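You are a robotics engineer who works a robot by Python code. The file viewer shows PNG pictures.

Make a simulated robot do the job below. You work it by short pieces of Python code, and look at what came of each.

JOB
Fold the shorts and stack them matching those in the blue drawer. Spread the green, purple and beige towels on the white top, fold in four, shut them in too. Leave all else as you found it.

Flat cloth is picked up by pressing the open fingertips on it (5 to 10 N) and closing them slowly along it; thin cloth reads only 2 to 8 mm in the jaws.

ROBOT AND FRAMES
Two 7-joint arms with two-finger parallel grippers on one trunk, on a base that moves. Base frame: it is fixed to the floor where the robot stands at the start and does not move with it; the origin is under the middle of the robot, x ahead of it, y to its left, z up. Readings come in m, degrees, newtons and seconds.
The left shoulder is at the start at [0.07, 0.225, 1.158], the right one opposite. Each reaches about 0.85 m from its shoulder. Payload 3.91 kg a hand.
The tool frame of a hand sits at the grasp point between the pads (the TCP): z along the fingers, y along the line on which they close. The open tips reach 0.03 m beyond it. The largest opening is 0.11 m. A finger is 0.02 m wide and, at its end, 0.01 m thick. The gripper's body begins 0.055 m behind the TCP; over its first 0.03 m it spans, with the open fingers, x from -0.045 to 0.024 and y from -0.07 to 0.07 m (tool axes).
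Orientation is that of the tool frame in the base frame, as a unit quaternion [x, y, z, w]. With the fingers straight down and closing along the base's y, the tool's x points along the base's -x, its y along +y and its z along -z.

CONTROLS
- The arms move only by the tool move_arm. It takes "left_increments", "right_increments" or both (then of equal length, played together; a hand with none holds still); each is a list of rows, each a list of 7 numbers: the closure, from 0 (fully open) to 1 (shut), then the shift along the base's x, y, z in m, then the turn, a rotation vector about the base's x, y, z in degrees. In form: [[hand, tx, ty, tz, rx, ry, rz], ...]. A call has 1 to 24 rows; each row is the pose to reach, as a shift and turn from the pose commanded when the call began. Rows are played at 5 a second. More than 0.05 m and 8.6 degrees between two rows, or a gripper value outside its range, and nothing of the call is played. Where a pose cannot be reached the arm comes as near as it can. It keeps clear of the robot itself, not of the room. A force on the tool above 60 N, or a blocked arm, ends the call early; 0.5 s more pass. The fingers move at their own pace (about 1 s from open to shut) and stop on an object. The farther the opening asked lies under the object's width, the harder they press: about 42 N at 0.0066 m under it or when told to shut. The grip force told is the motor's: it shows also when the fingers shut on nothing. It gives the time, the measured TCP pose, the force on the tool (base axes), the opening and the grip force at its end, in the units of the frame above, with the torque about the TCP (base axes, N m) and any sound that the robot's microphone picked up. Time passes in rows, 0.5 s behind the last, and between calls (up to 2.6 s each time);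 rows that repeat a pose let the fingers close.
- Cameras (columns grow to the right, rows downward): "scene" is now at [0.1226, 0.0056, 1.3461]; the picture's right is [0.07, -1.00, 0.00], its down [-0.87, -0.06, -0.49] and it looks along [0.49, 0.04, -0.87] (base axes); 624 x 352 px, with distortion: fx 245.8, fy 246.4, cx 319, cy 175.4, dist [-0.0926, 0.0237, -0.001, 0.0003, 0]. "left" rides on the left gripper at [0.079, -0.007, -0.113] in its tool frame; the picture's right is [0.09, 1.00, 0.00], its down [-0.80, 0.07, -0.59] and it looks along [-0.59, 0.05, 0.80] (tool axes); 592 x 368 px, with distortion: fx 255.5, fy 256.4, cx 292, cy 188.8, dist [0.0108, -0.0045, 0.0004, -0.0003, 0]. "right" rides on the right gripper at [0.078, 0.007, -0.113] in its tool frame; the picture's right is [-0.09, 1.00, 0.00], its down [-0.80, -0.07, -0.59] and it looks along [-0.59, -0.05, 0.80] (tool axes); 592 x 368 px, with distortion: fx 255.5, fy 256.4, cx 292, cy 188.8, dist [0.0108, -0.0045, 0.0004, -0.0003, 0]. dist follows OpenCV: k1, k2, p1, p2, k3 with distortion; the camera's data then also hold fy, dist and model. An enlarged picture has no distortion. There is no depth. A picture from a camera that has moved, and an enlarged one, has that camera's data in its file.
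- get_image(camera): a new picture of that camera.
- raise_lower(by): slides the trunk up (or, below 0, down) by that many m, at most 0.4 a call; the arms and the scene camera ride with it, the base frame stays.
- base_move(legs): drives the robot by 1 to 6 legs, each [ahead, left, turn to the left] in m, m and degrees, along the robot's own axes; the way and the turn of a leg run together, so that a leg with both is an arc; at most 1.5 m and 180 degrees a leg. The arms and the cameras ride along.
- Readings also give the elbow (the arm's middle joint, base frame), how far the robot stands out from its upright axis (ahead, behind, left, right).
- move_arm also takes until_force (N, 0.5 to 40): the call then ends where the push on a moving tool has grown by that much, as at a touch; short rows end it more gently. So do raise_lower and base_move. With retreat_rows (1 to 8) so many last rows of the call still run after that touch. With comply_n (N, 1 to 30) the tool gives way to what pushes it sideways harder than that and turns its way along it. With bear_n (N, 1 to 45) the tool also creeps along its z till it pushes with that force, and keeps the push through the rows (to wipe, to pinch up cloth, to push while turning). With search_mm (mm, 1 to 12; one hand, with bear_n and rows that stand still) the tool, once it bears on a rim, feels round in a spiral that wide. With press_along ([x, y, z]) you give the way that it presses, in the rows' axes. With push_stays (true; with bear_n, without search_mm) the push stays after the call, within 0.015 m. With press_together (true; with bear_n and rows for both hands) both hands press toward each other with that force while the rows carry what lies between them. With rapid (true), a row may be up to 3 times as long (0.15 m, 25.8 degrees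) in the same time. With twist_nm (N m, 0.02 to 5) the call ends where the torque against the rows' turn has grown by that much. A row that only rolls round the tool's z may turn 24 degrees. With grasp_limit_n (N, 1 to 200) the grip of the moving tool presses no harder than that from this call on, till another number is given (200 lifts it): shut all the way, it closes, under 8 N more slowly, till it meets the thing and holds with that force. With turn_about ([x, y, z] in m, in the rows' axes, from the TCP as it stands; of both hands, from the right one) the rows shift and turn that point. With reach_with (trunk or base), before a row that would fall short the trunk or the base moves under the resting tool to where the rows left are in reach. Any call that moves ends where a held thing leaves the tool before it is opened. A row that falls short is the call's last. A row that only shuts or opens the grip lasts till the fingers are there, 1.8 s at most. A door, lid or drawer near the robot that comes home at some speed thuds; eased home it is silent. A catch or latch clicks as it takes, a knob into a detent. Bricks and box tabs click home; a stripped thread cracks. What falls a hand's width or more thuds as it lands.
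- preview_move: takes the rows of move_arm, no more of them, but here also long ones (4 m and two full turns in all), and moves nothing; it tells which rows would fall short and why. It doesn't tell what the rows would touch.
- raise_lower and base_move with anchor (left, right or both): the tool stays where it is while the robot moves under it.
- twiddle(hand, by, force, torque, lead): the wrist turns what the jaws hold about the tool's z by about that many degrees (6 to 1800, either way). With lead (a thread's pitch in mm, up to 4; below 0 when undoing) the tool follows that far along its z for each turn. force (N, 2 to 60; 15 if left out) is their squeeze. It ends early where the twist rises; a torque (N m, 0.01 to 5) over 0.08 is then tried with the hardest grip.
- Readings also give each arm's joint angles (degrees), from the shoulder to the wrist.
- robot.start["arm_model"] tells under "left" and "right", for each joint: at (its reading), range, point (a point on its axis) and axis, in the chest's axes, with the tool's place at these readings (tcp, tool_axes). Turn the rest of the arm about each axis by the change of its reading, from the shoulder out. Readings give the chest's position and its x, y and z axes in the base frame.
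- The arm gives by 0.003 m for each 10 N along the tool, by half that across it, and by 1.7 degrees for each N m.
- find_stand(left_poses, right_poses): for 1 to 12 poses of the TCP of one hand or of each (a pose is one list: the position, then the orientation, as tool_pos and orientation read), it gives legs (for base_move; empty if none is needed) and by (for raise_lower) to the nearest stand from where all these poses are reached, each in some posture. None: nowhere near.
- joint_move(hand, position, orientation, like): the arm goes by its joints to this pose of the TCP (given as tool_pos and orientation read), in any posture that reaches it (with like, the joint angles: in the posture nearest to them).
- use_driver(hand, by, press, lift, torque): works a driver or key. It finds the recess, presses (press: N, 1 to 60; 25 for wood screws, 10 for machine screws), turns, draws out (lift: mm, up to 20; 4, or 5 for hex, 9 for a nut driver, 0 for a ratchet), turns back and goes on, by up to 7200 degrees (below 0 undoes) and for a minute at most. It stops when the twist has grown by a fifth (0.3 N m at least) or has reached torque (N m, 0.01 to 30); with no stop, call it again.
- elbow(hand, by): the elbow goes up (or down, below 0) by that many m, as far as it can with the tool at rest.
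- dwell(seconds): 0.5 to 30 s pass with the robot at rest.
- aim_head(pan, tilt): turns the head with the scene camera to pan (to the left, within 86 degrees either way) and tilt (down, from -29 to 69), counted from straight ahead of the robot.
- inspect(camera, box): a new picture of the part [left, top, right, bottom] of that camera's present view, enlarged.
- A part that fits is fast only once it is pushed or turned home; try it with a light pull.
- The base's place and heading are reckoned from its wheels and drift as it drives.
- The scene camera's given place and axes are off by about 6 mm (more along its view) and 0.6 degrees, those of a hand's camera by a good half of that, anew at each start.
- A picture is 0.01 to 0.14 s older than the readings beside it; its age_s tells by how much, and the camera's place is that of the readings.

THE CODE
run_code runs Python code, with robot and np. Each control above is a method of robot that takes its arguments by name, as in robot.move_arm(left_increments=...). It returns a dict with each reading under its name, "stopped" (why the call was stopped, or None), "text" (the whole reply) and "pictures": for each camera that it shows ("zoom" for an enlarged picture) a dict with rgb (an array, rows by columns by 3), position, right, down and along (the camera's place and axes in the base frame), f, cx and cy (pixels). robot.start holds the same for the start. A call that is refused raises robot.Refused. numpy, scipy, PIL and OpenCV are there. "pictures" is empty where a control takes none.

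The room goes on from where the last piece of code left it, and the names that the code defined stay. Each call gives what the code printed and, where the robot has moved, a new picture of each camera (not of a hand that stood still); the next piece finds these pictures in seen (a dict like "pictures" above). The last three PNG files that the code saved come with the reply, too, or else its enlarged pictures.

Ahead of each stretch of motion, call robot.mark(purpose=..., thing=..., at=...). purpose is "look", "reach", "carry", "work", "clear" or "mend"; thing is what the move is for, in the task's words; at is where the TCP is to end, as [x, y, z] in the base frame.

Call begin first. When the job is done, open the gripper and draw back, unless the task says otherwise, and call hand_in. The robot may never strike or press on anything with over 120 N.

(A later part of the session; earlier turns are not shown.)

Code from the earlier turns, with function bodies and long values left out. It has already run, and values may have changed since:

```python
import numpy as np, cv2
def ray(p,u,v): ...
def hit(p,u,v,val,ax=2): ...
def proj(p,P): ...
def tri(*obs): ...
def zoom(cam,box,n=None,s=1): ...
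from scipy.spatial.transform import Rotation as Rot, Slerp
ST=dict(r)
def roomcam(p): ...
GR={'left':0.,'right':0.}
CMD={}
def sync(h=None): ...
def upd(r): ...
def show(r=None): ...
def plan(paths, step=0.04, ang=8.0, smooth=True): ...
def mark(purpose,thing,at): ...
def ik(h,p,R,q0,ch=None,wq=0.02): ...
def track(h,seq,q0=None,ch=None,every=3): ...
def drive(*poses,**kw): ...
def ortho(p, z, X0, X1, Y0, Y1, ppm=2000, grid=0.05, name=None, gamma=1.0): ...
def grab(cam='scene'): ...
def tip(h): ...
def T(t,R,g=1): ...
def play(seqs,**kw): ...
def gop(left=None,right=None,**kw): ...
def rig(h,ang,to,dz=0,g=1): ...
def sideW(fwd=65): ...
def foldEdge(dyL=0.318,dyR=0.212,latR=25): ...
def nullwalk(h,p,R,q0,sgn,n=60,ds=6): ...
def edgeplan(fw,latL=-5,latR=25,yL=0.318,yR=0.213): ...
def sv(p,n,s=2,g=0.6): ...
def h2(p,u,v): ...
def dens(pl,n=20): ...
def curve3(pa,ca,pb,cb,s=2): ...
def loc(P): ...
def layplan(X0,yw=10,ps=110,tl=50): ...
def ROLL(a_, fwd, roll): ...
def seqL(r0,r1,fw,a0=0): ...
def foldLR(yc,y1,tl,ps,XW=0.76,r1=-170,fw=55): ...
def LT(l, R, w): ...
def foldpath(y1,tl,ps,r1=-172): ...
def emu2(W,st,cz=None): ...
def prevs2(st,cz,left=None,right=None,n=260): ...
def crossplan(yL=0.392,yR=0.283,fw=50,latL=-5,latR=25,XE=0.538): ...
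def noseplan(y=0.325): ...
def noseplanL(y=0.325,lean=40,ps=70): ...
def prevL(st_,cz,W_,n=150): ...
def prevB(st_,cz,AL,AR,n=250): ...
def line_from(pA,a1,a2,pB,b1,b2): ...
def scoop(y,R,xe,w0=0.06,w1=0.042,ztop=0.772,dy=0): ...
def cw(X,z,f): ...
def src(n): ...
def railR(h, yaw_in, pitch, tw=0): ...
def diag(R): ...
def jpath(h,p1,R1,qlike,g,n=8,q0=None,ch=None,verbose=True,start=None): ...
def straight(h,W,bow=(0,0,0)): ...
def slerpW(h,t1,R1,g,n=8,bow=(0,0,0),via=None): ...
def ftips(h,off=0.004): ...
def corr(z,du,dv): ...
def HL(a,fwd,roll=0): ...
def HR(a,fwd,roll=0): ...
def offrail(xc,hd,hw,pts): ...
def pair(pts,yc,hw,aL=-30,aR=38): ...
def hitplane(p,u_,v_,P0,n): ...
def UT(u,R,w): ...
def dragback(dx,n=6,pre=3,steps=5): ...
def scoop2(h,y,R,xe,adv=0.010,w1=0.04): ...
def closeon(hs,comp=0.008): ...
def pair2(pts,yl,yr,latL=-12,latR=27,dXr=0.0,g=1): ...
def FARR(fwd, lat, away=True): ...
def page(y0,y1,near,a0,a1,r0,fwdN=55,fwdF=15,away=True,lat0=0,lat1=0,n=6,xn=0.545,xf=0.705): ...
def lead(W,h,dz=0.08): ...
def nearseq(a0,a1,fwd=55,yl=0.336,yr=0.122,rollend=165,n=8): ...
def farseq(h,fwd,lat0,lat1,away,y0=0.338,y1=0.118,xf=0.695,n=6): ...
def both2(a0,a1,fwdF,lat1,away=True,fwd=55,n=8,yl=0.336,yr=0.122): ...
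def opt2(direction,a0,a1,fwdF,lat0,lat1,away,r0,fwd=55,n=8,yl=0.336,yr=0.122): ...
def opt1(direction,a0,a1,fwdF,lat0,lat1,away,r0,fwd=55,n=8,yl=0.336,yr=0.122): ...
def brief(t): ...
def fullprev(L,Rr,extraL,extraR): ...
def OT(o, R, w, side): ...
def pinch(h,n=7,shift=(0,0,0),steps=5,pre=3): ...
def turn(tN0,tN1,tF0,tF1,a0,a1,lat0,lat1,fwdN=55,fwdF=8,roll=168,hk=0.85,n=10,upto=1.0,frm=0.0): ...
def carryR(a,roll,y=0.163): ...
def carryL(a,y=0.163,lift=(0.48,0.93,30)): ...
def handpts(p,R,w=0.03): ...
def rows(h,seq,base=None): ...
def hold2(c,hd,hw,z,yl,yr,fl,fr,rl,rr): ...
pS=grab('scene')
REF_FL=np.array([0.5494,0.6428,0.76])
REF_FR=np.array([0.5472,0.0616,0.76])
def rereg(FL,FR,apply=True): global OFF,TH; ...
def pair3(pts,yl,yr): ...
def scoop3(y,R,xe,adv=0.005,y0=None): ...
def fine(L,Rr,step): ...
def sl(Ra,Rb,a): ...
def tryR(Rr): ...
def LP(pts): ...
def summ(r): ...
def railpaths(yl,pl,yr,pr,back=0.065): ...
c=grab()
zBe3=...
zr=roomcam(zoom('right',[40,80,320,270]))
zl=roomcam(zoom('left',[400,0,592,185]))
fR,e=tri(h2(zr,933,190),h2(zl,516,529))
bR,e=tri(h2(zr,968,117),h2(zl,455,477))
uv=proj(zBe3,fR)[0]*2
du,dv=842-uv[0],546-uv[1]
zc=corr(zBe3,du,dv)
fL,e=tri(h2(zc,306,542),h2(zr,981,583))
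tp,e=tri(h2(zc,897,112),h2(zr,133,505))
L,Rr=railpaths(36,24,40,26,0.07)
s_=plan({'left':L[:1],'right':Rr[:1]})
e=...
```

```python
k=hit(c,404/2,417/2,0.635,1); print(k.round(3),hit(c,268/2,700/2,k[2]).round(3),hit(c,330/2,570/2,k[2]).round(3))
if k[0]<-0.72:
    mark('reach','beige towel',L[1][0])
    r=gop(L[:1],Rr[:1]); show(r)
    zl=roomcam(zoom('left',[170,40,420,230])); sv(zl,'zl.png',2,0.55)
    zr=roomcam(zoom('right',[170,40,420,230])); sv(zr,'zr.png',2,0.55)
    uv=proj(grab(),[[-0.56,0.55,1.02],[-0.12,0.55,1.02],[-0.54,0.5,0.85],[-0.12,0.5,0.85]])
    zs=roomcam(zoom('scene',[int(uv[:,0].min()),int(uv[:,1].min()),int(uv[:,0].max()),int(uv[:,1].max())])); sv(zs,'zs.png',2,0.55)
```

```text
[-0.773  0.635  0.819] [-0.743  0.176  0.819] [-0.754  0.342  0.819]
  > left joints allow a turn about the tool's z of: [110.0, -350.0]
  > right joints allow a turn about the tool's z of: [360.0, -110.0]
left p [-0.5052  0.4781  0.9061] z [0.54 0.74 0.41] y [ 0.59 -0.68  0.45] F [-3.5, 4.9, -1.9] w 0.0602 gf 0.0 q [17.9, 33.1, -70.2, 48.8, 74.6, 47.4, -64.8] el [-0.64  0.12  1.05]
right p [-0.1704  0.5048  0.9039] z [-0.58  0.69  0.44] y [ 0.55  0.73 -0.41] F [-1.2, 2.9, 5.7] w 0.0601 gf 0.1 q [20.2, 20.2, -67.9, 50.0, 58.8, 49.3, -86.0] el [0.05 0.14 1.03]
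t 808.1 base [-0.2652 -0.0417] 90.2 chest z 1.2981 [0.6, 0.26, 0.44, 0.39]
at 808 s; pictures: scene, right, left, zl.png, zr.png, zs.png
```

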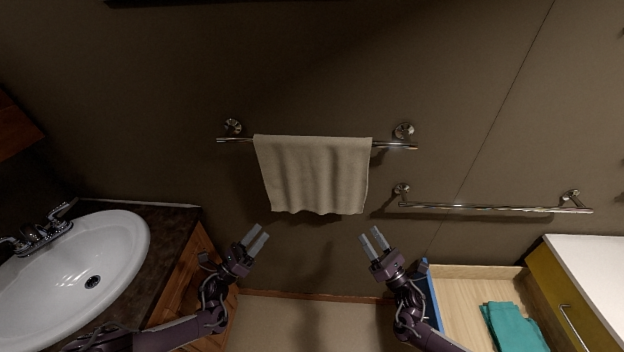

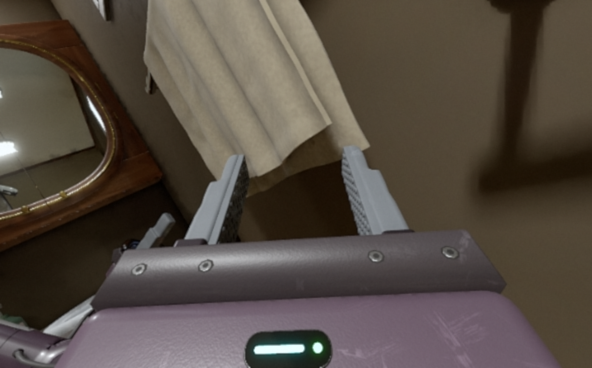

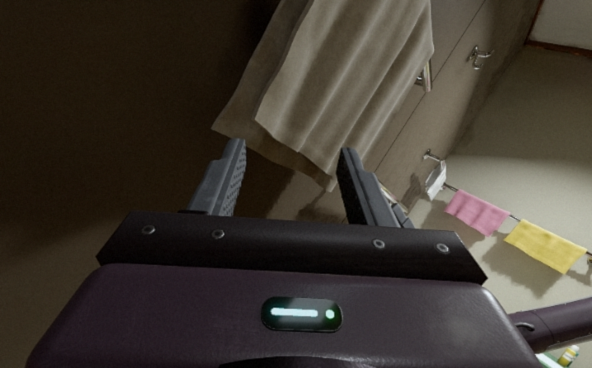

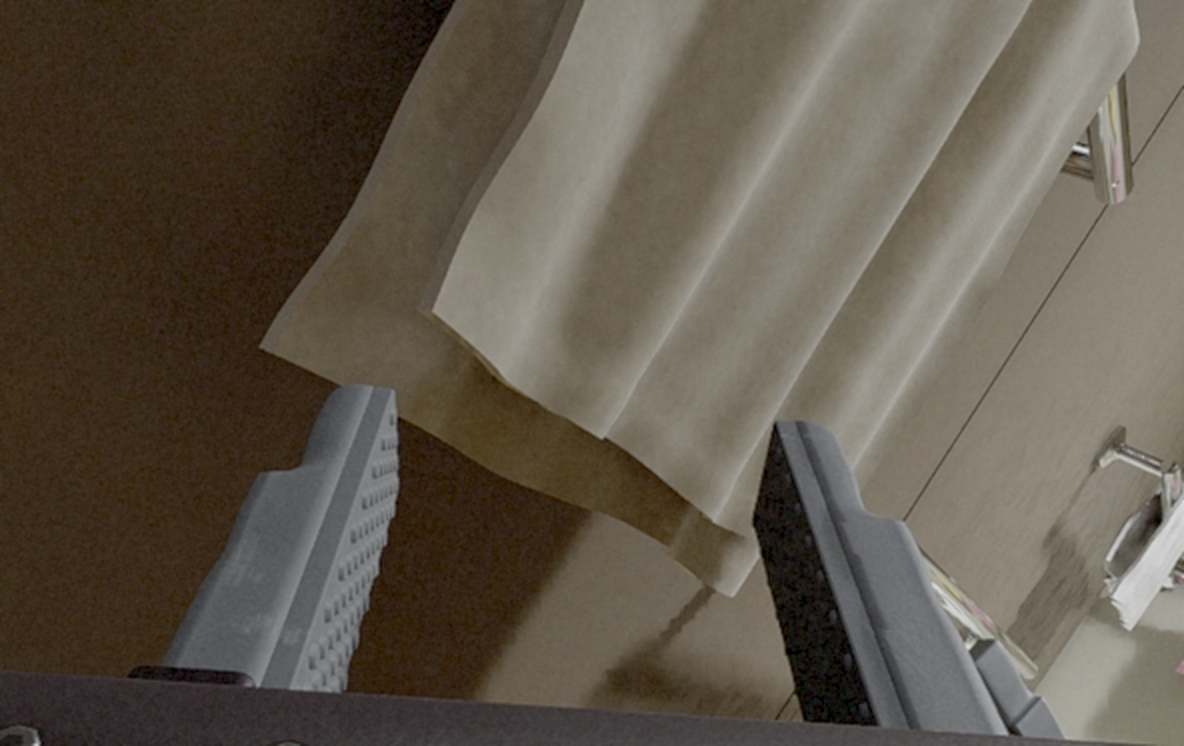

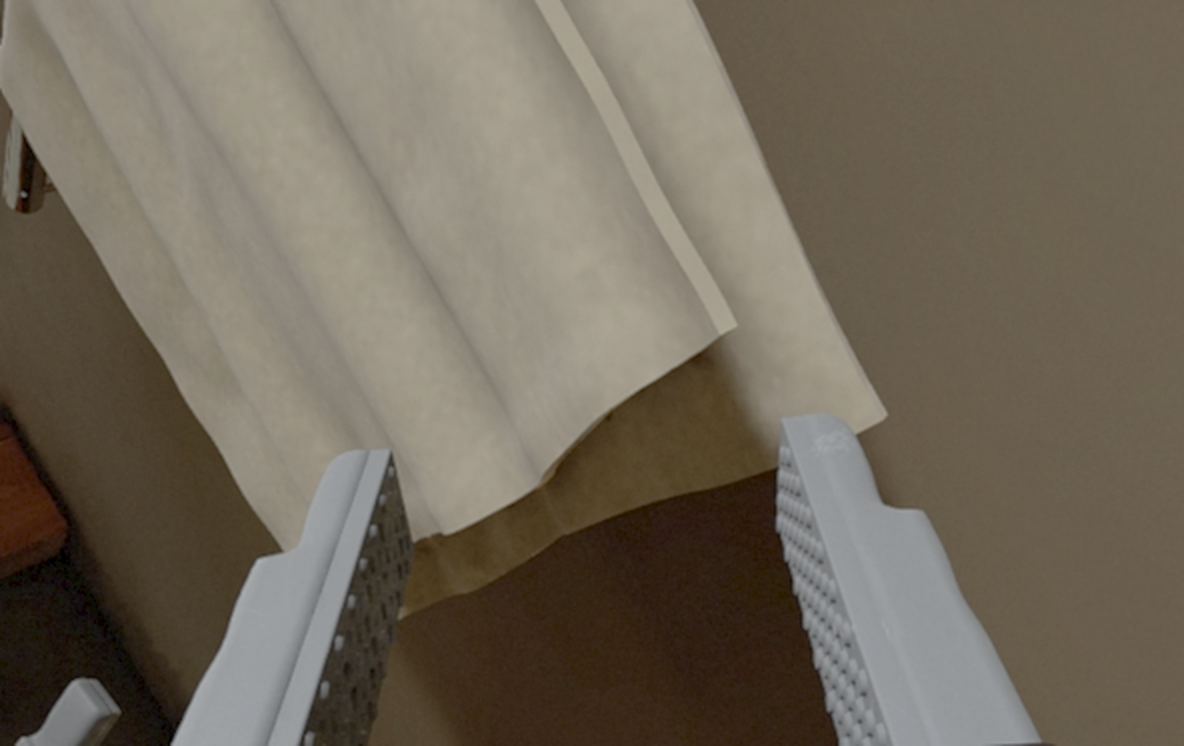

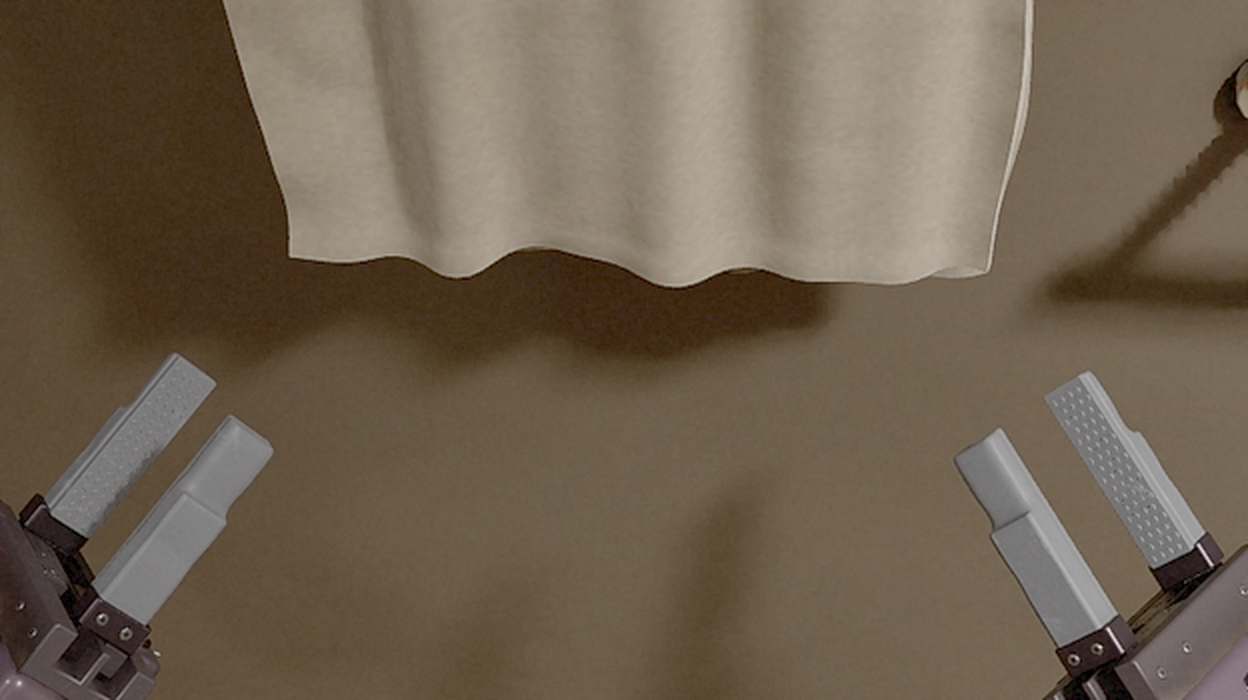

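```python
fl=max(ftips('left',0),key=lambda a:a[1]); fr=max(ftips('right',0),key=lambda a:a[1])
ul=proj(zs,fl)[0]*2; ur=proj(zs,fr)[0]*2; print(ul,ur,fl.round(4),fr.round(4))
zsl=corr(zs,197-ul[0],368-ul[1]); zsr=corr(zs,1067-ur[0],384-ur[1])
cL,e=tri(h2(zsl,290,256),h2(zl,427,311)); print('L',cL.round(4),np.round(e,4))
cR,e=tri(h2(zsr,990,268),h2(zr,728,330)); print('R',cR.round(4),np.round(e,4))
print('back L (z=.897)',hit(zl,263/2,346/2,0.897).round(4),hit(zl,263/2,346/2,0.578,1).round(4),'back R',tri(h2(zr,884,414),h2(zsr,988,271)),hit(zr,884/2,414/2,0.598,1).round(4))
for h,cc in(('left',cL),('right',cR)):
    R=CMD[h][1]; print(h,R[:,2].round(3),R[:,1].round(3),diag(R).round(3))
print('hem L',[hit(zsl,u/2,v/2,cL[2]).round(3) for u,v in((290,256),(340,262),(395,256),(455,277),(540,247))])
print('hem R',[hit(zsr,u/2,v/2,cR[2]).round(3) for u,v in((990,266),(940,272),(895,285),(820,281),(745,268))])
```

```text
[181.5558 381.0079] [1046.3039  401.5199] [-0.5067  0.5206  0.905 ] [-0.1713  0.5473  0.9046]
L [-0.4771  0.5618  0.9263] [0.0005 0.0005]
R [-0.2035  0.5831  0.9253] [0.0013 0.0013]
back L (z=.897) [-0.4489  0.6443  0.897 ] [-0.4946  0.578   0.903 ] back R (array([-0.2   ,  0.6081,  0.8936]), [0.0006210110074102996, 0.0006210110074105542]) [-0.1923  0.598   0.8944]
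left [0.537 0.739 0.407] [ 0.589 -0.674  0.446] [0.797 0.    0.604]
right [-0.578  0.689  0.438] [ 0.548  0.725 -0.416] [-0.797  0.     0.604]
hem L [array([-0.478,  0.562,  0.926]), array([-0.457,  0.561,  0.926]), array([-0.436,  0.567,  0.926]), array([-0.41 ,  0.559,  0.926]), array([-0.379,  0.578,  0.926])]
hem R [array([-0.203,  0.585,  0.925]), array([-0.222,  0.58 ,  0.925]), array([-0.24 ,  0.572,  0.925]), array([-0.269,  0.571,  0.925]), array([-0.299,  0.574,  0.925])]
at 808 s; pictures: none, as the robot has not moved
```

```python
RL_=CMD['left'][1]; RR_=CMD['right'][1]
L=[OT([-0.490,0.571,0.916],RL_,0.06,1),OT([-0.470,0.582,0.932],RL_,0.058,1)]
Rr=[OT([-0.191,0.592,0.915],RR_,0.06,1),OT([-0.211,0.601,0.931],RR_,0.058,1)]
print([np.round(w[0]+0.03*w[1][:,2],4) for w in(L[-1],Rr[-1])])
mark('reach','beige towel',L[-1][0])
r=gop(L,Rr,step=0.018); show(r)
zl=roomcam(zoom('left',[190,70,400,230])); sv(zl,'zl.png',1.5,0.55)
zr=roomcam(zoom('right',[190,70,400,230])); sv(zr,'zr.png',1.5,0.55)
zs=roomcam(zoom('scene',[int(uv[:,0].min()),int(uv[:,1].min()),int(uv[:,0].max()),int(uv[:,1].max())])); sv(zs,'zs.png',1.5,0.55)
```

```text
[array([-0.4529,  0.5625,  0.9449]), array([-0.2269,  0.58  ,  0.9431])]
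  > left joints allow a turn about the tool's z of: [110.0, -360.0]
  > right joints allow a turn about the tool's z of: [360.0, -110.0]
left p [-0.4693  0.5406  0.9333] z [0.53 0.74 0.41] y [ 0.59 -0.67  0.45] F [-3.4, 4.1, -1.8] w 0.0572 gf 0.1 q [25.1, 30.6, -71.0, 50.2, 64.5, 43.3, -71.6] el [-0.63  0.15  1.06]
right p [-0.2092  0.5596  0.9296] z [-0.58  0.69  0.44] y [ 0.55  0.73 -0.41] F [-2.4, 0.8, 3.9] w 0.0571 gf 0.1 q [27.4, 13.8, -67.8, 43.9, 53.2, 46.9, -87.7] el [0.01 0.17 1.04]
t 810.5 base [-0.2652 -0.0417] 90.2 chest z 1.2986 [0.65, 0.26, 0.43, 0.36]
at 810 s; pictures: scene, right, left, zl.png, zr.png, zs.png
```

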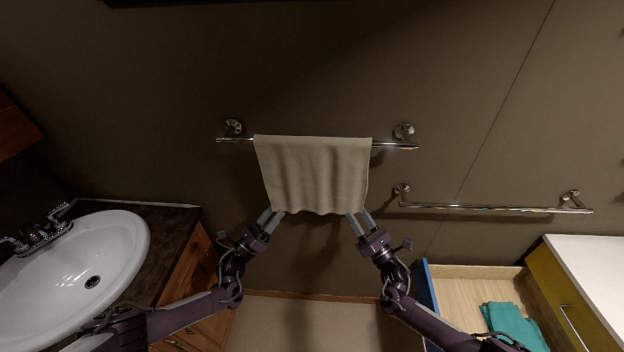

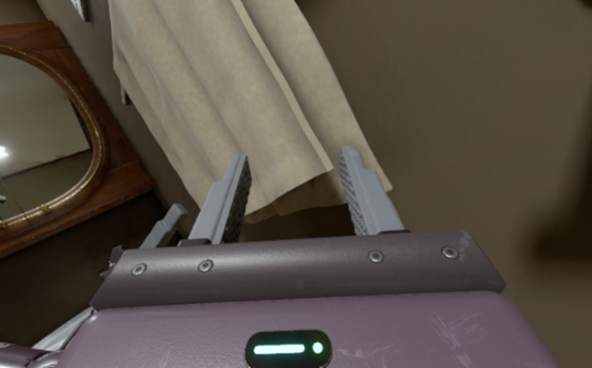

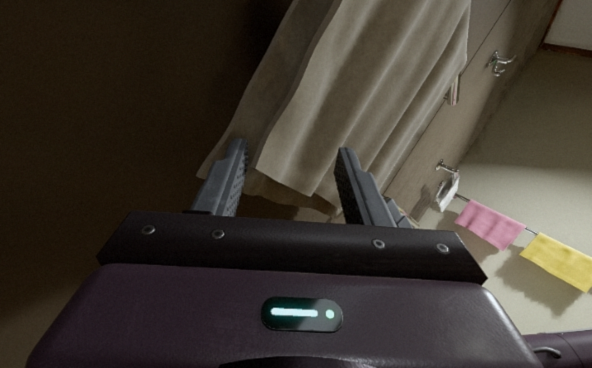

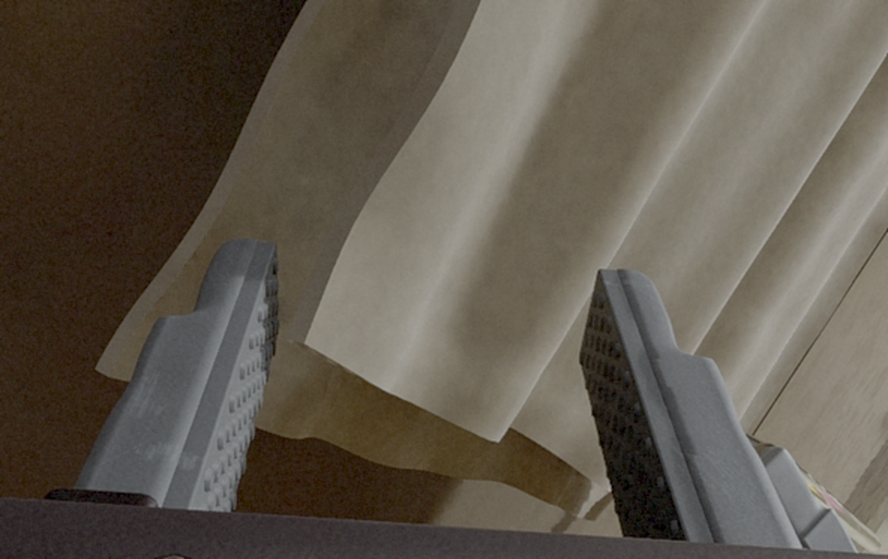

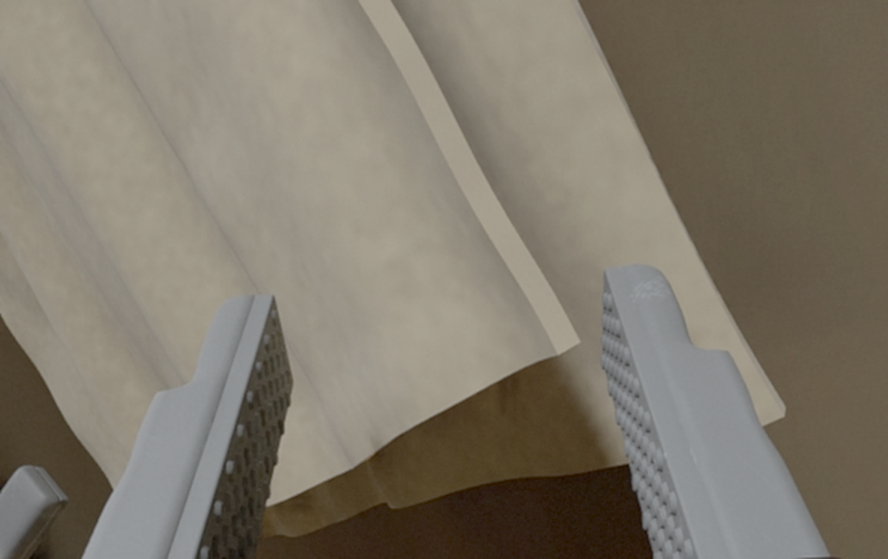

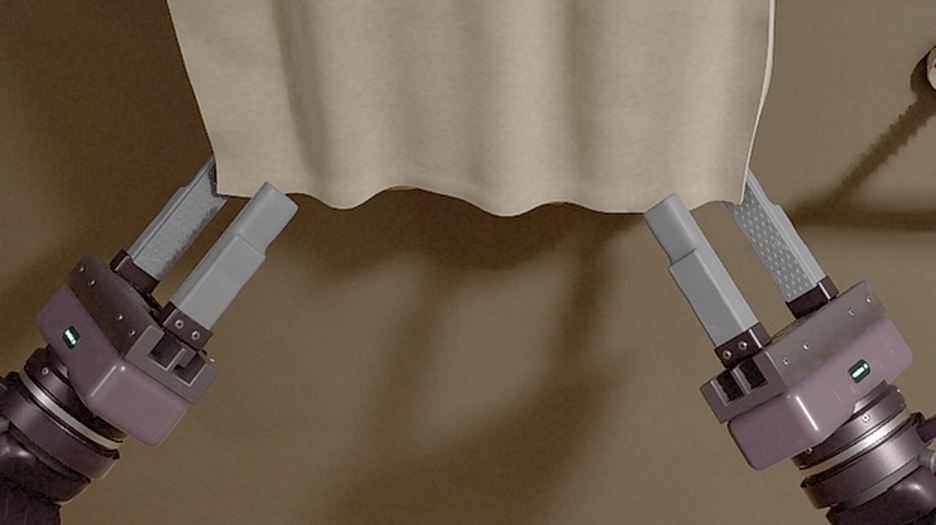

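```python
seq={}
for h in('left','right'):
    p,R=CMD[h]; g=GR[h]
    seq[h]=[(p+R[:,2]*0.003*a+np.array([0,0,0.003])*a,R,g+(1-g)*b) for a,b in((0,0.3),(0.3,0.6),(0.7,1),(1,1),(1,1),(1,1),(1,1))]
r=play(seq); show(r); print(tip('left'),tip('right'))
zl=roomcam(zoom('left',[190,70,400,230])); sv(zl,'zl.png',1.5,0.55)
zr=roomcam(zoom('right',[190,70,400,230])); sv(zr,'zr.png',1.5,0.55)
zs=roomcam(zoom('scene',[int(uv[:,0].min()),int(uv[:,1].min()),int(uv[:,0].max()),int(uv[:,1].max())])); sv(zs,'zs.png',1.5,0.55)
```

```text
> left joints allow a turn about the tool's z of: [110.0, -360.0]
  > right joints allow a turn about the tool's z of: [360.0, -120.0]
left p [-0.468   0.5426  0.9376] z [0.53 0.74 0.41] y [ 0.59 -0.67  0.45] F [-3.5, 5.2, -1.8] w 0.0027 gf 42.2 q [25.7, 31.8, -72.0, 52.1, 63.8, 41.8, -72.5] el [-0.63  0.15  1.06]
right p [-0.2111  0.561   0.9338] z [-0.58  0.69  0.43] y [ 0.55  0.72 -0.42] F [-1.7, 1.2, 4.2] w 0.0026 gf 41.9 q [27.8, 14.6, -68.8, 45.6, 53.0, 45.2, -88.0] el [0.02 0.17 1.04]
t 812.6 base [-0.2652 -0.0417] 90.2 chest z 1.2986 [0.63, 0.26, 0.44, 0.36]
[-0.4513  0.5647  0.9492] [-0.2286  0.582   0.9474]
at 813 s; pictures: scene, right, left, zl.png, zr.png, zs.png
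```

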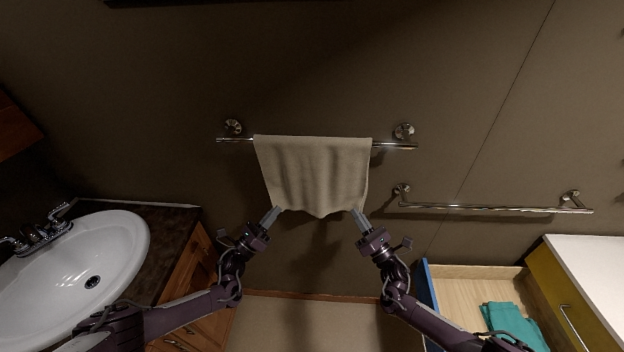

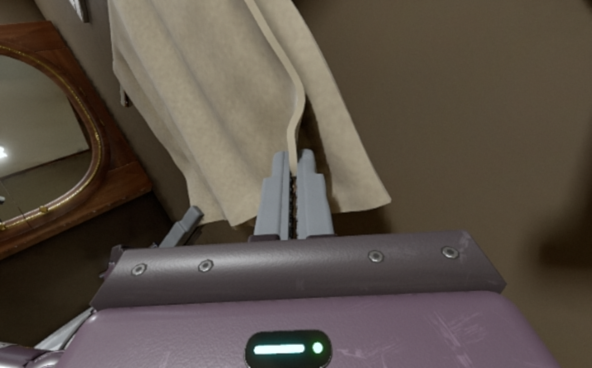

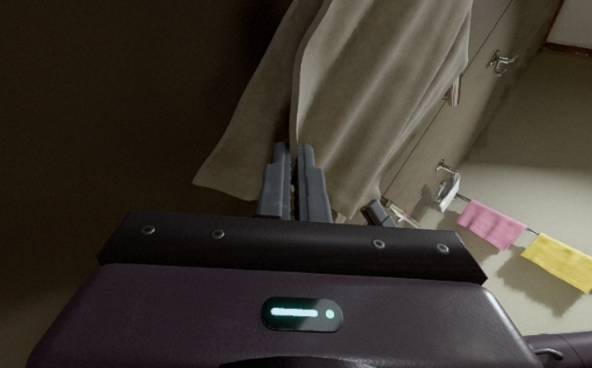

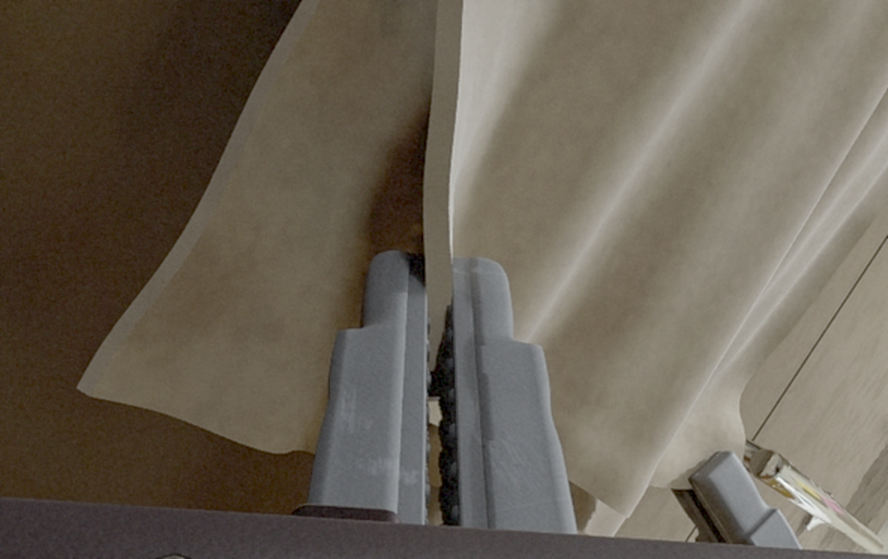

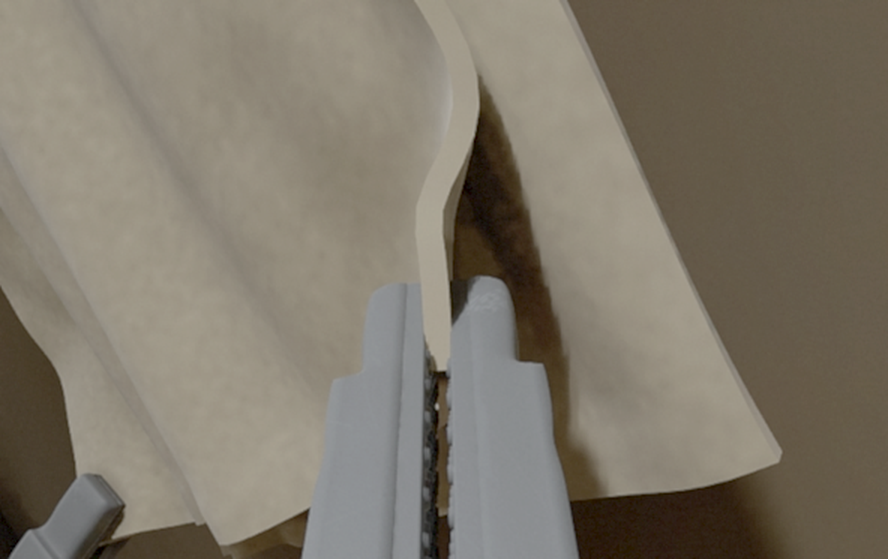

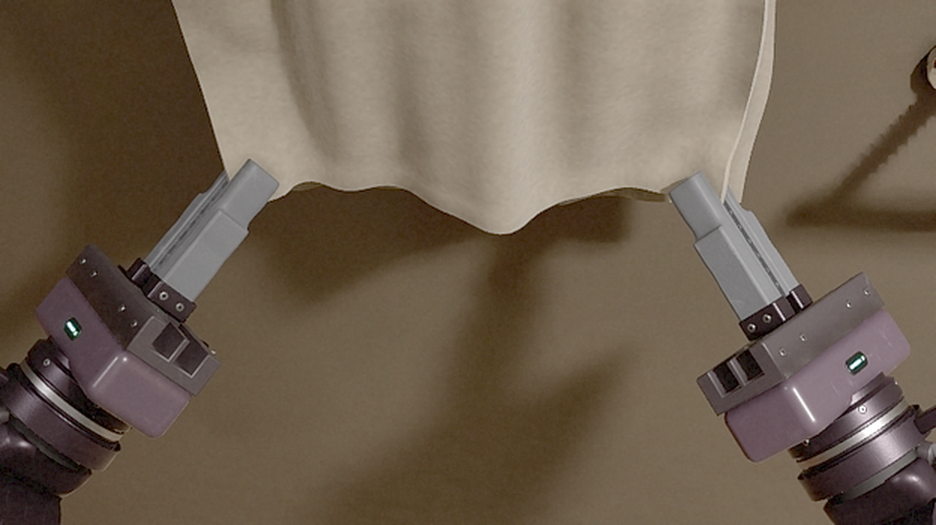

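```python
def offr(pts):
    L=[];Rr=[]
    for xc,Y,z,hd,hw,yi,fwd,roll in pts:
        l_,r_=hold2((xc,Y),hd,hw,z,yi,yi,fwd,fwd,roll,roll); L.append(l_); Rr.append(r_)
    return L,Rr
for h,f in(('left',HL),('right',HR)):
    R=CMD[h][1]; a_=np.degrees(np.arctan2(R[1,2],R[0,2])); fw=90+np.degrees(np.arcsin(R[2,2]))
    print(h,a_,fw,min(range(0,180),key=lambda k:Rot.from_matrix(f(a_,fw,k)@R.T).magnitude()))
pts=[(-0.338,0.535,0.975,94,0.115,37,110,54),(-0.335,0.49,1.06,93,0.119,37,102,36),(-0.33,0.485,1.20,92,0.121,38,94,16),(-0.325,0.465,1.38,91,0.122,38,90,5),(-0.32,0.42,1.55,90,0.122,38,88,0)]
L,Rr=offr(pts); print(fine(L,Rr,0.04))
s_=plan({'left':L,'right':Rr})
for h in s_: track(h,s_[h],every=3)
```

```text
left 53.99999999999999 114.0 61
right 130.0 116.0 62
(17, 'every row is in reach')
0 [-0.47  0.51  0.96] [ 24.  42. -76.  70.  61.  32. -76.] err 0.4 0.2 el [-0.68  0.13  1.09]
3 [-0.47  0.46  1.05] [ 25.  70. -77. 109.  49.  16. -67.] err 0.2 0.1 el [-0.77  0.09  1.19]
6 [-0.47  0.46  1.17] [ 34.  88. -69. 129.  33.   3. -43.] err 0.2 0.1 el [-0.79  0.05  1.28]
9 [-0.47  0.45  1.29] [ 46. 101. -55. 138.  14.  -3. -13.] err 0.2 0.1 el [-0.79  0.01  1.34]
12 [-0.46  0.43  1.4 ] [ 57. 102. -35. 137. -11.   2.  17.] err 0.2 0.2 el [-0.79 -0.01  1.34]
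15 [-0.46  0.41  1.51] [ 78.  80. -21. 127. -51.   7.  28.] err 0.7 0.4 el [-0.79  0.09  1.31]
16 [-0.46  0.4   1.55] [ 92.  71. -24. 121. -63.   7.  29.] err 0.4 0.3 el [-0.77  0.13  1.32]
0 [-0.21  0.53  0.96] [ 27.  28. -74.  67.  48.  34. -89.] err 0.5 0.3 el [0.08 0.16 1.06]
3 [-0.2   0.47  1.05] [ 27.  52. -74. 108.  37.   9. -79.] err 0.2 0.1 el [0.18 0.13 1.12]
6 [-0.19  0.47  1.17] [ 34.  64. -65. 128.  22. -10. -55.] err 0.2 0.1 el [0.22 0.12 1.18]
9 [-0.19  0.46  1.29] [ 49.  72. -53. 138.  -1. -23. -22.] err 0.3 0.2 el [0.24 0.12 1.24]
12 [-0.18  0.44  1.4 ] [ 72.  68. -40. 137. -36. -21.  16.] err 0.3 0.2 el [0.23 0.16 1.28]
15 [-0.18  0.41  1.51] [ 98.  57. -37. 128. -63. -13.  36.] err 0.2 0.1 el [0.2  0.2  1.34]
16 [-0.18  0.4   1.55] [105.  53. -37. 122. -69. -10.  39.] err 0.2 0.1 el [0.19 0.21 1.36]
at 813 s; pictures: scene
```

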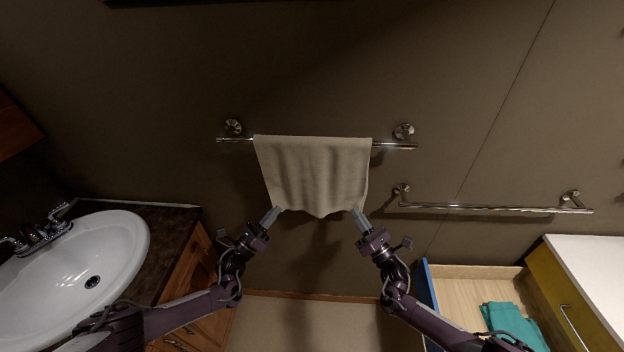

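```python
mark('carry','beige towel',[1.01,0.41,0.80])
r=gop(L,Rr,step=0.04); show(r)
c=grab(); sv(c,'sc.png',2,0.7)
```

```text
> left joints allow a turn about the tool's z of: [200.0, -140.0]
  > right joints allow a turn about the tool's z of: [130.0, -210.0]
left p [-0.4607  0.3969  1.551 ] z [ 0.61  0.79 -0.03] y [0.02 0.03 1.  ] F [-1.6, 3.6, -1.3] w 0.0026 gf 41.8 q [91.5, 70.8, -22.9, 120.9, -63.6, 6.5, 29.1] el [-0.77  0.13  1.32]
right p [-0.1794  0.3962  1.551 ] z [-0.61  0.79 -0.04] y [ 0.02 -0.03 -1.  ] F [-2.7, 1.7, 4.5] w 0.0025 gf 41.8 q [109.1, 55.0, -41.2, 122.9, -67.0, -8.8, 40.7] el [0.2  0.2  1.37]
t 817.4 base [-0.2652 -0.0417] 90.2 chest z 1.2988 [0.47, 0.26, 0.58, 0.54]
at 817 s; pictures: scene, right, left, sc.png
```

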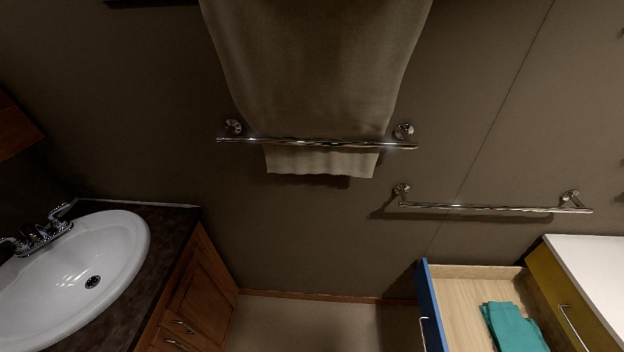

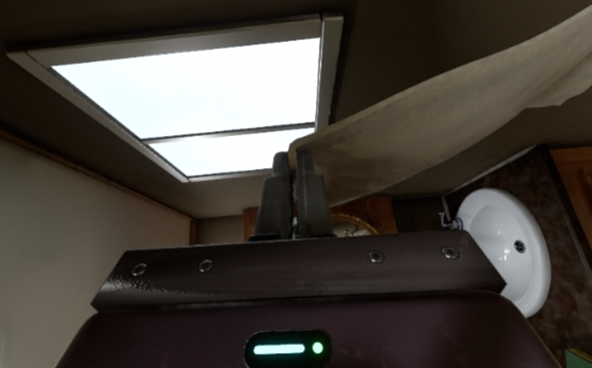

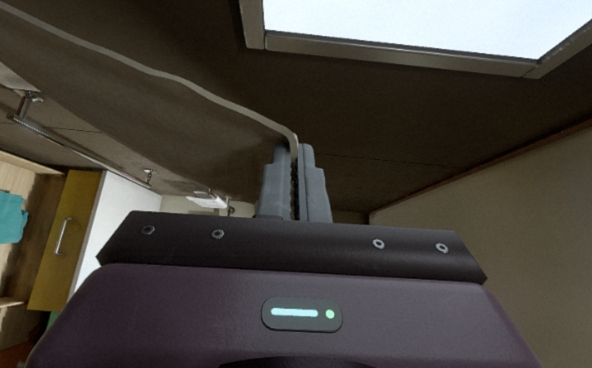

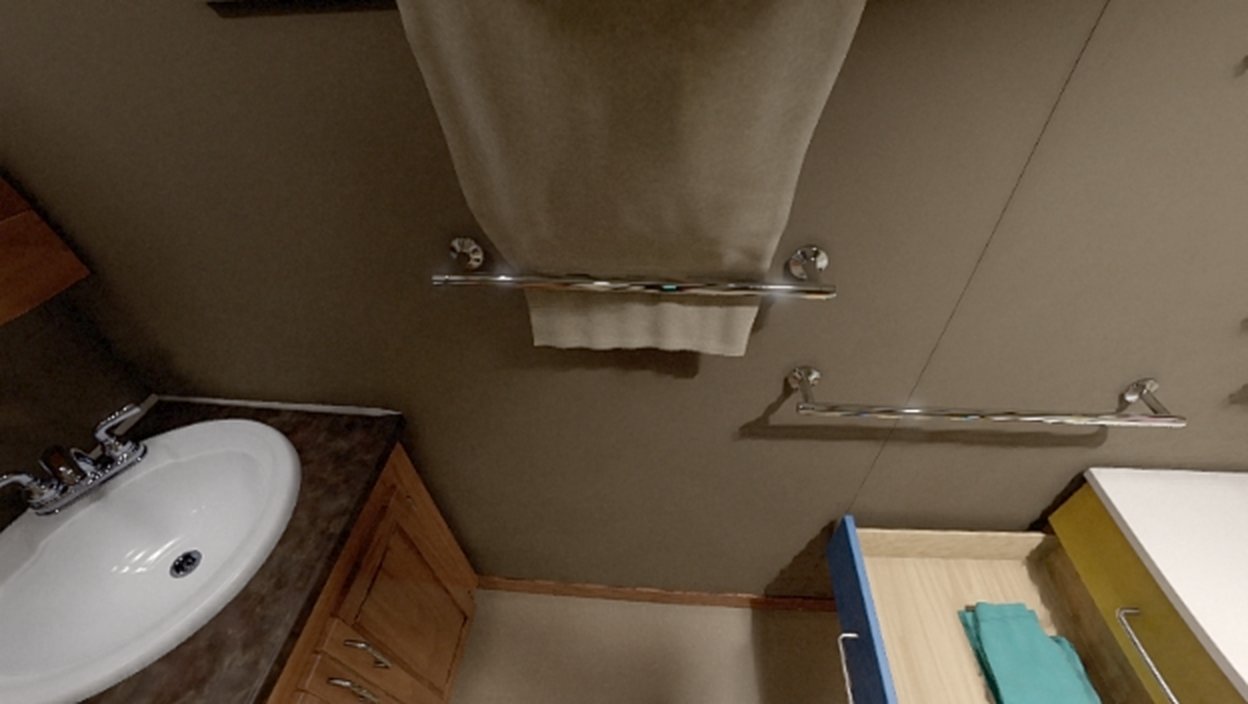

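```python
r=drive((-0.255,-0.22,88),(-0.03,-0.05,17.5))
r=upd(robot.aim_head(pan=12,tilt=50)); sync(); show(r)
c=grab(); sv(c,'sc.png',2,0.7)
print(tip('left'),tip('right'))
```

```text
left p [0.3373 0.2593 1.5507] z [ 0.93 -0.38 -0.03] y [ 0.03 -0.01  1.  ] F [4.3, 3.7, -1.7] w 0.0026 gf 42.6 q [91.7, 70.7, -23.0, 120.8, -63.8, 6.6, 29.2] el [-0.    0.49  1.32]
right p [ 0.4135 -0.0117  1.5506] z [ 0.59  0.81 -0.04] y [-0.02 -0.03 -1.  ] F [2.4, -0.8, 3.2] w 0.0025 gf 42.0 q [109.0, 55.1, -41.2, 123.0, -66.9, -8.9, 40.7] el [ 0.32 -0.43  1.37]
t 824.4 base [-0.0293 -0.0506] 15.6 chest z 1.2988 [0.47, 0.26, 0.58, 0.54]
[0.3651 0.248  1.5497] [0.4312 0.0125 1.5495]
at 824 s; pictures: scene, right, left, sc.png
```

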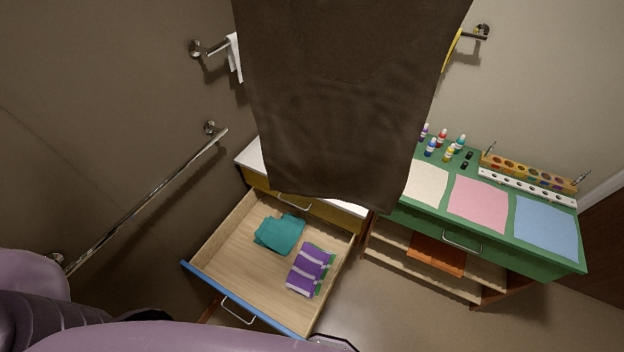

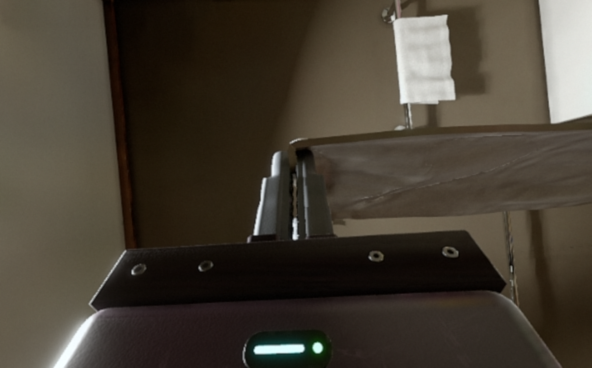

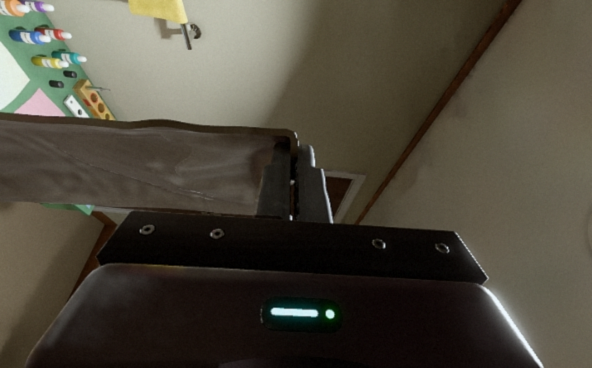

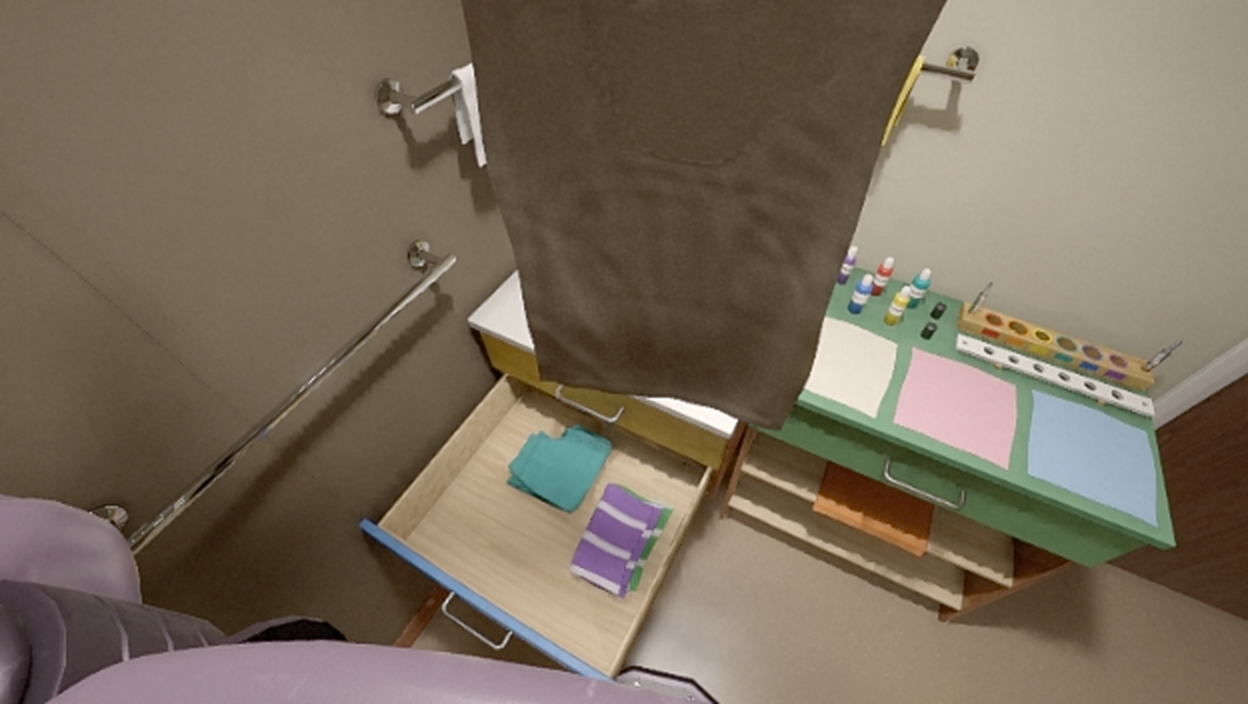

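```python
za=roomcam(zoom('scene',[222,140,262,180])); zb=roomcam(zoom('scene',[345,195,385,235])); 
sv(za,'za.png',1,0.7); sv(zb,'zb.png',1,0.7); print(za['rgb'].shape)
zd=roomcam(zoom('scene',[170,170,380,350])); zDr=zd
ortho(zd,0.47,0.08,0.66,0.02,0.68,ppm=1500,name='o.png',gamma=0.7);
```

```text
(350, 624, 3)
at 825 s; pictures: za.png, zb.png, o.png
```

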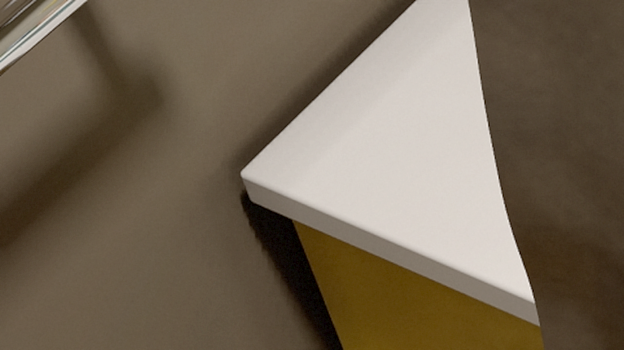

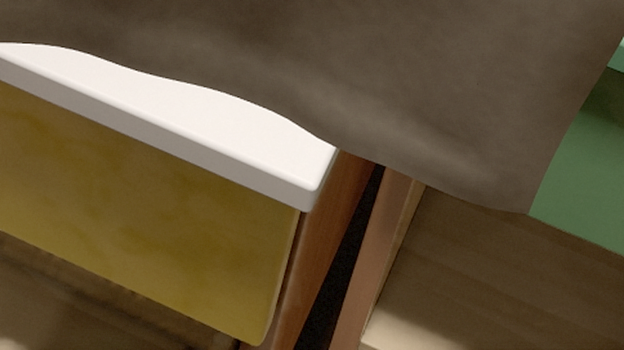

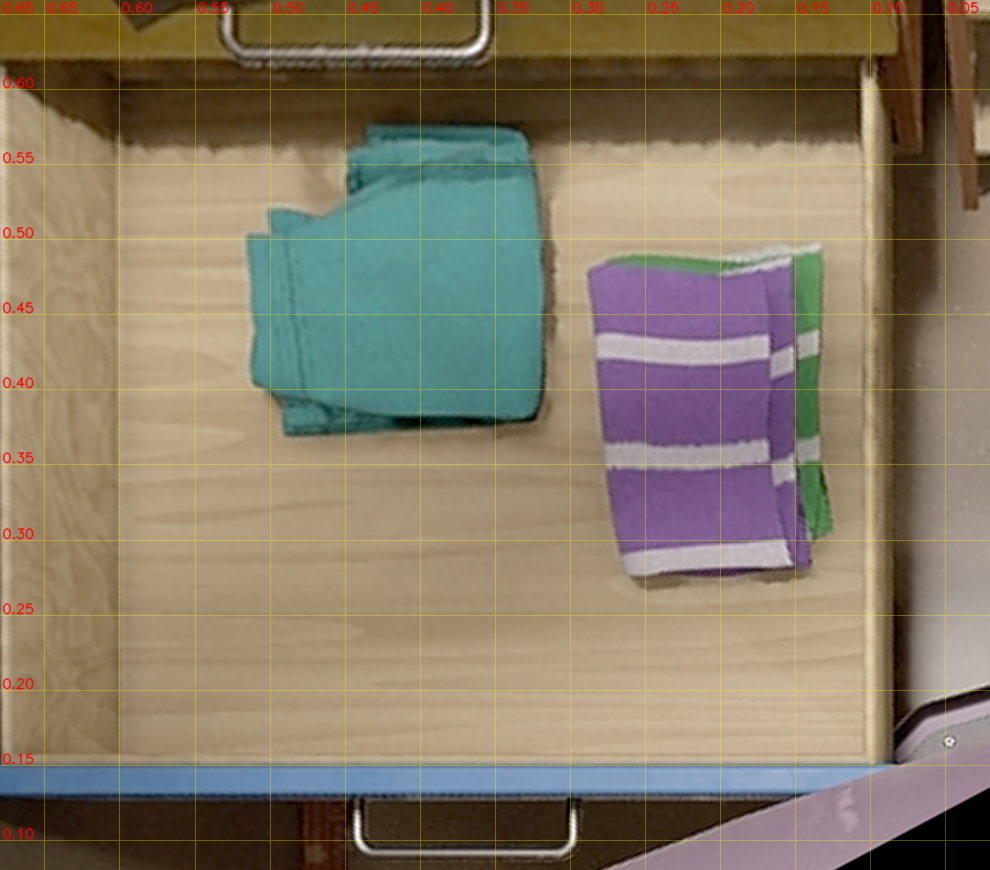

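```python
FL=hit(za,241,175,0.76); FR=hit(zb,312,194,0.76); print(FL.round(4),FR.round(4),REF_FL,REF_FR); rereg(FL,FR,False)
# reference from the stand before (scene picture pS)
for n,(u,v) in {'FL':(402,379),'FR':(694,514),'BR':(785,284),'BL':(549,214)}.items(): print(n,hit(pS,u/2,v/2,0.76).round(4))
print('panel top corner', hit(c,362/2,523/2,0.60).round(3))
print('green table', hit(c,1173/2,545/2,0.76).round(3))
```

```text
[0.5449 0.6492 0.76  ] [0.5462 0.0657 0.76  ] [0.5494 0.6428 0.76  ] [0.5472 0.0616 0.76  ]
rot 0.35 shift [-0.0027  0.0053  0.    ]
FL [0.5498 0.6365 0.76  ]
FR [0.5444 0.0559 0.76  ]
BR [1.0904 0.0551 0.76  ]
BL [1.0868 0.6416 0.76  ]
panel top corner [0.133 0.622 0.6  ]
green table [ 0.68  -0.639  0.76 ]
at 825 s; pictures: none, as the robot has not moved
```

```python
for n,b_,t_ in(('purple',(820,314),(829,283)),('orange',(797,332),(805,304)),('red',(858,327),(869,296)),('blue',(836,346),(846,318))):
    B=hit(pS,b_[0]/2,b_[1]/2,0.76); o,d=ray(pS,t_[0]/2,t_[1]/2); s=np.dot(B[:2]-o[:2],d[:2])/np.dot(d[:2],d[:2]); print(n,B.round(3),(o+s*d).round(3))
def lay(pts,yc,hw=0.122):
    L=[];Rr=[]
    for X,z,fwd,yl,yr in pts:
        L.append(T([X,yc+hw,z],HL(-yl,fwd,0),1)); Rr.append(T([X,yc-hw,z],HR(yr,fwd,0),1))
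    return L,Rr
for yc in(0.29,0.31):
  for st in((0.29,-0.05,15.6),(0.29,-0.045,20)):
    for cz in(1.15,1.10):
        L,Rr=lay([(0.78,1.10,78,22,42),(0.84,0.98,68,20,34),(0.94,0.86,56,16,27),(1.03,0.782,47,12,22)],yc)
        print(yc,st,cz,brief(prevs2(st,cz,L,Rr,2000)))
  P=handpts(*Rr[-1][:2],0.03); print(P[np.argsort(P[:,1])[:6]].round(3), P[:,0].max())
```

```text
purple [ 1.036 -0.032  0.76 ] [ 1.037 -0.025  0.845]
orange [ 0.968 -0.     0.76 ] [0.969 0.005 0.838]
red [ 1.034 -0.111  0.76 ] [ 1.036 -0.103  0.844]
blue [ 0.966 -0.079  0.76 ] [ 0.967 -0.073  0.838]
0.29 (0.29, -0.05, 15.6) 1.15 l4:stretched
0.29 (0.29, -0.05, 15.6) 1.1 OK
0.29 (0.29, -0.045, 20) 1.15 l4:stretched
0.29 (0.29, -0.045, 20) 1.1 l4:stretched
[[0.944 0.014 0.876]
 [0.967 0.024 0.852]
 [0.975 0.027 0.913]
 [0.999 0.037 0.889]
 [0.927 0.056 0.876]
 [0.95  0.066 0.852]] 1.0495545126414334
0.31 (0.29, -0.05, 15.6) 1.15 l4:stretched
0.31 (0.29, -0.05, 15.6) 1.1 OK
0.31 (0.29, -0.045, 20) 1.15 l4:stretched
0.31 (0.29, -0.045, 20) 1.1 l4:stretched
[[0.944 0.034 0.876]
 [0.967 0.044 0.852]
 [0.975 0.047 0.913]
 [0.999 0.057 0.889]
 [0.927 0.076 0.876]
 [0.95  0.086 0.852]] 1.0495545126414334
at 825 s; pictures: scene
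```

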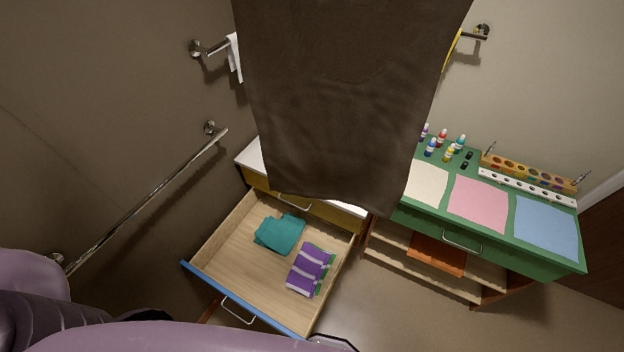

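```python
zr=roomcam(zoom('right',[0,0,130,90])); sv(zr,'zr.png',1.6,0.8)
zs=roomcam(zoom('scene',[410,112,480,170])); sv(zs,'zs.png',1.6,0.8)
zw=roomcam(zoom('right',[370,0,480,120])); sv(zw,'zw.png',1.2,0.8)
```

```text
at 825 s; pictures: zr.png, zs.png, zw.png
```

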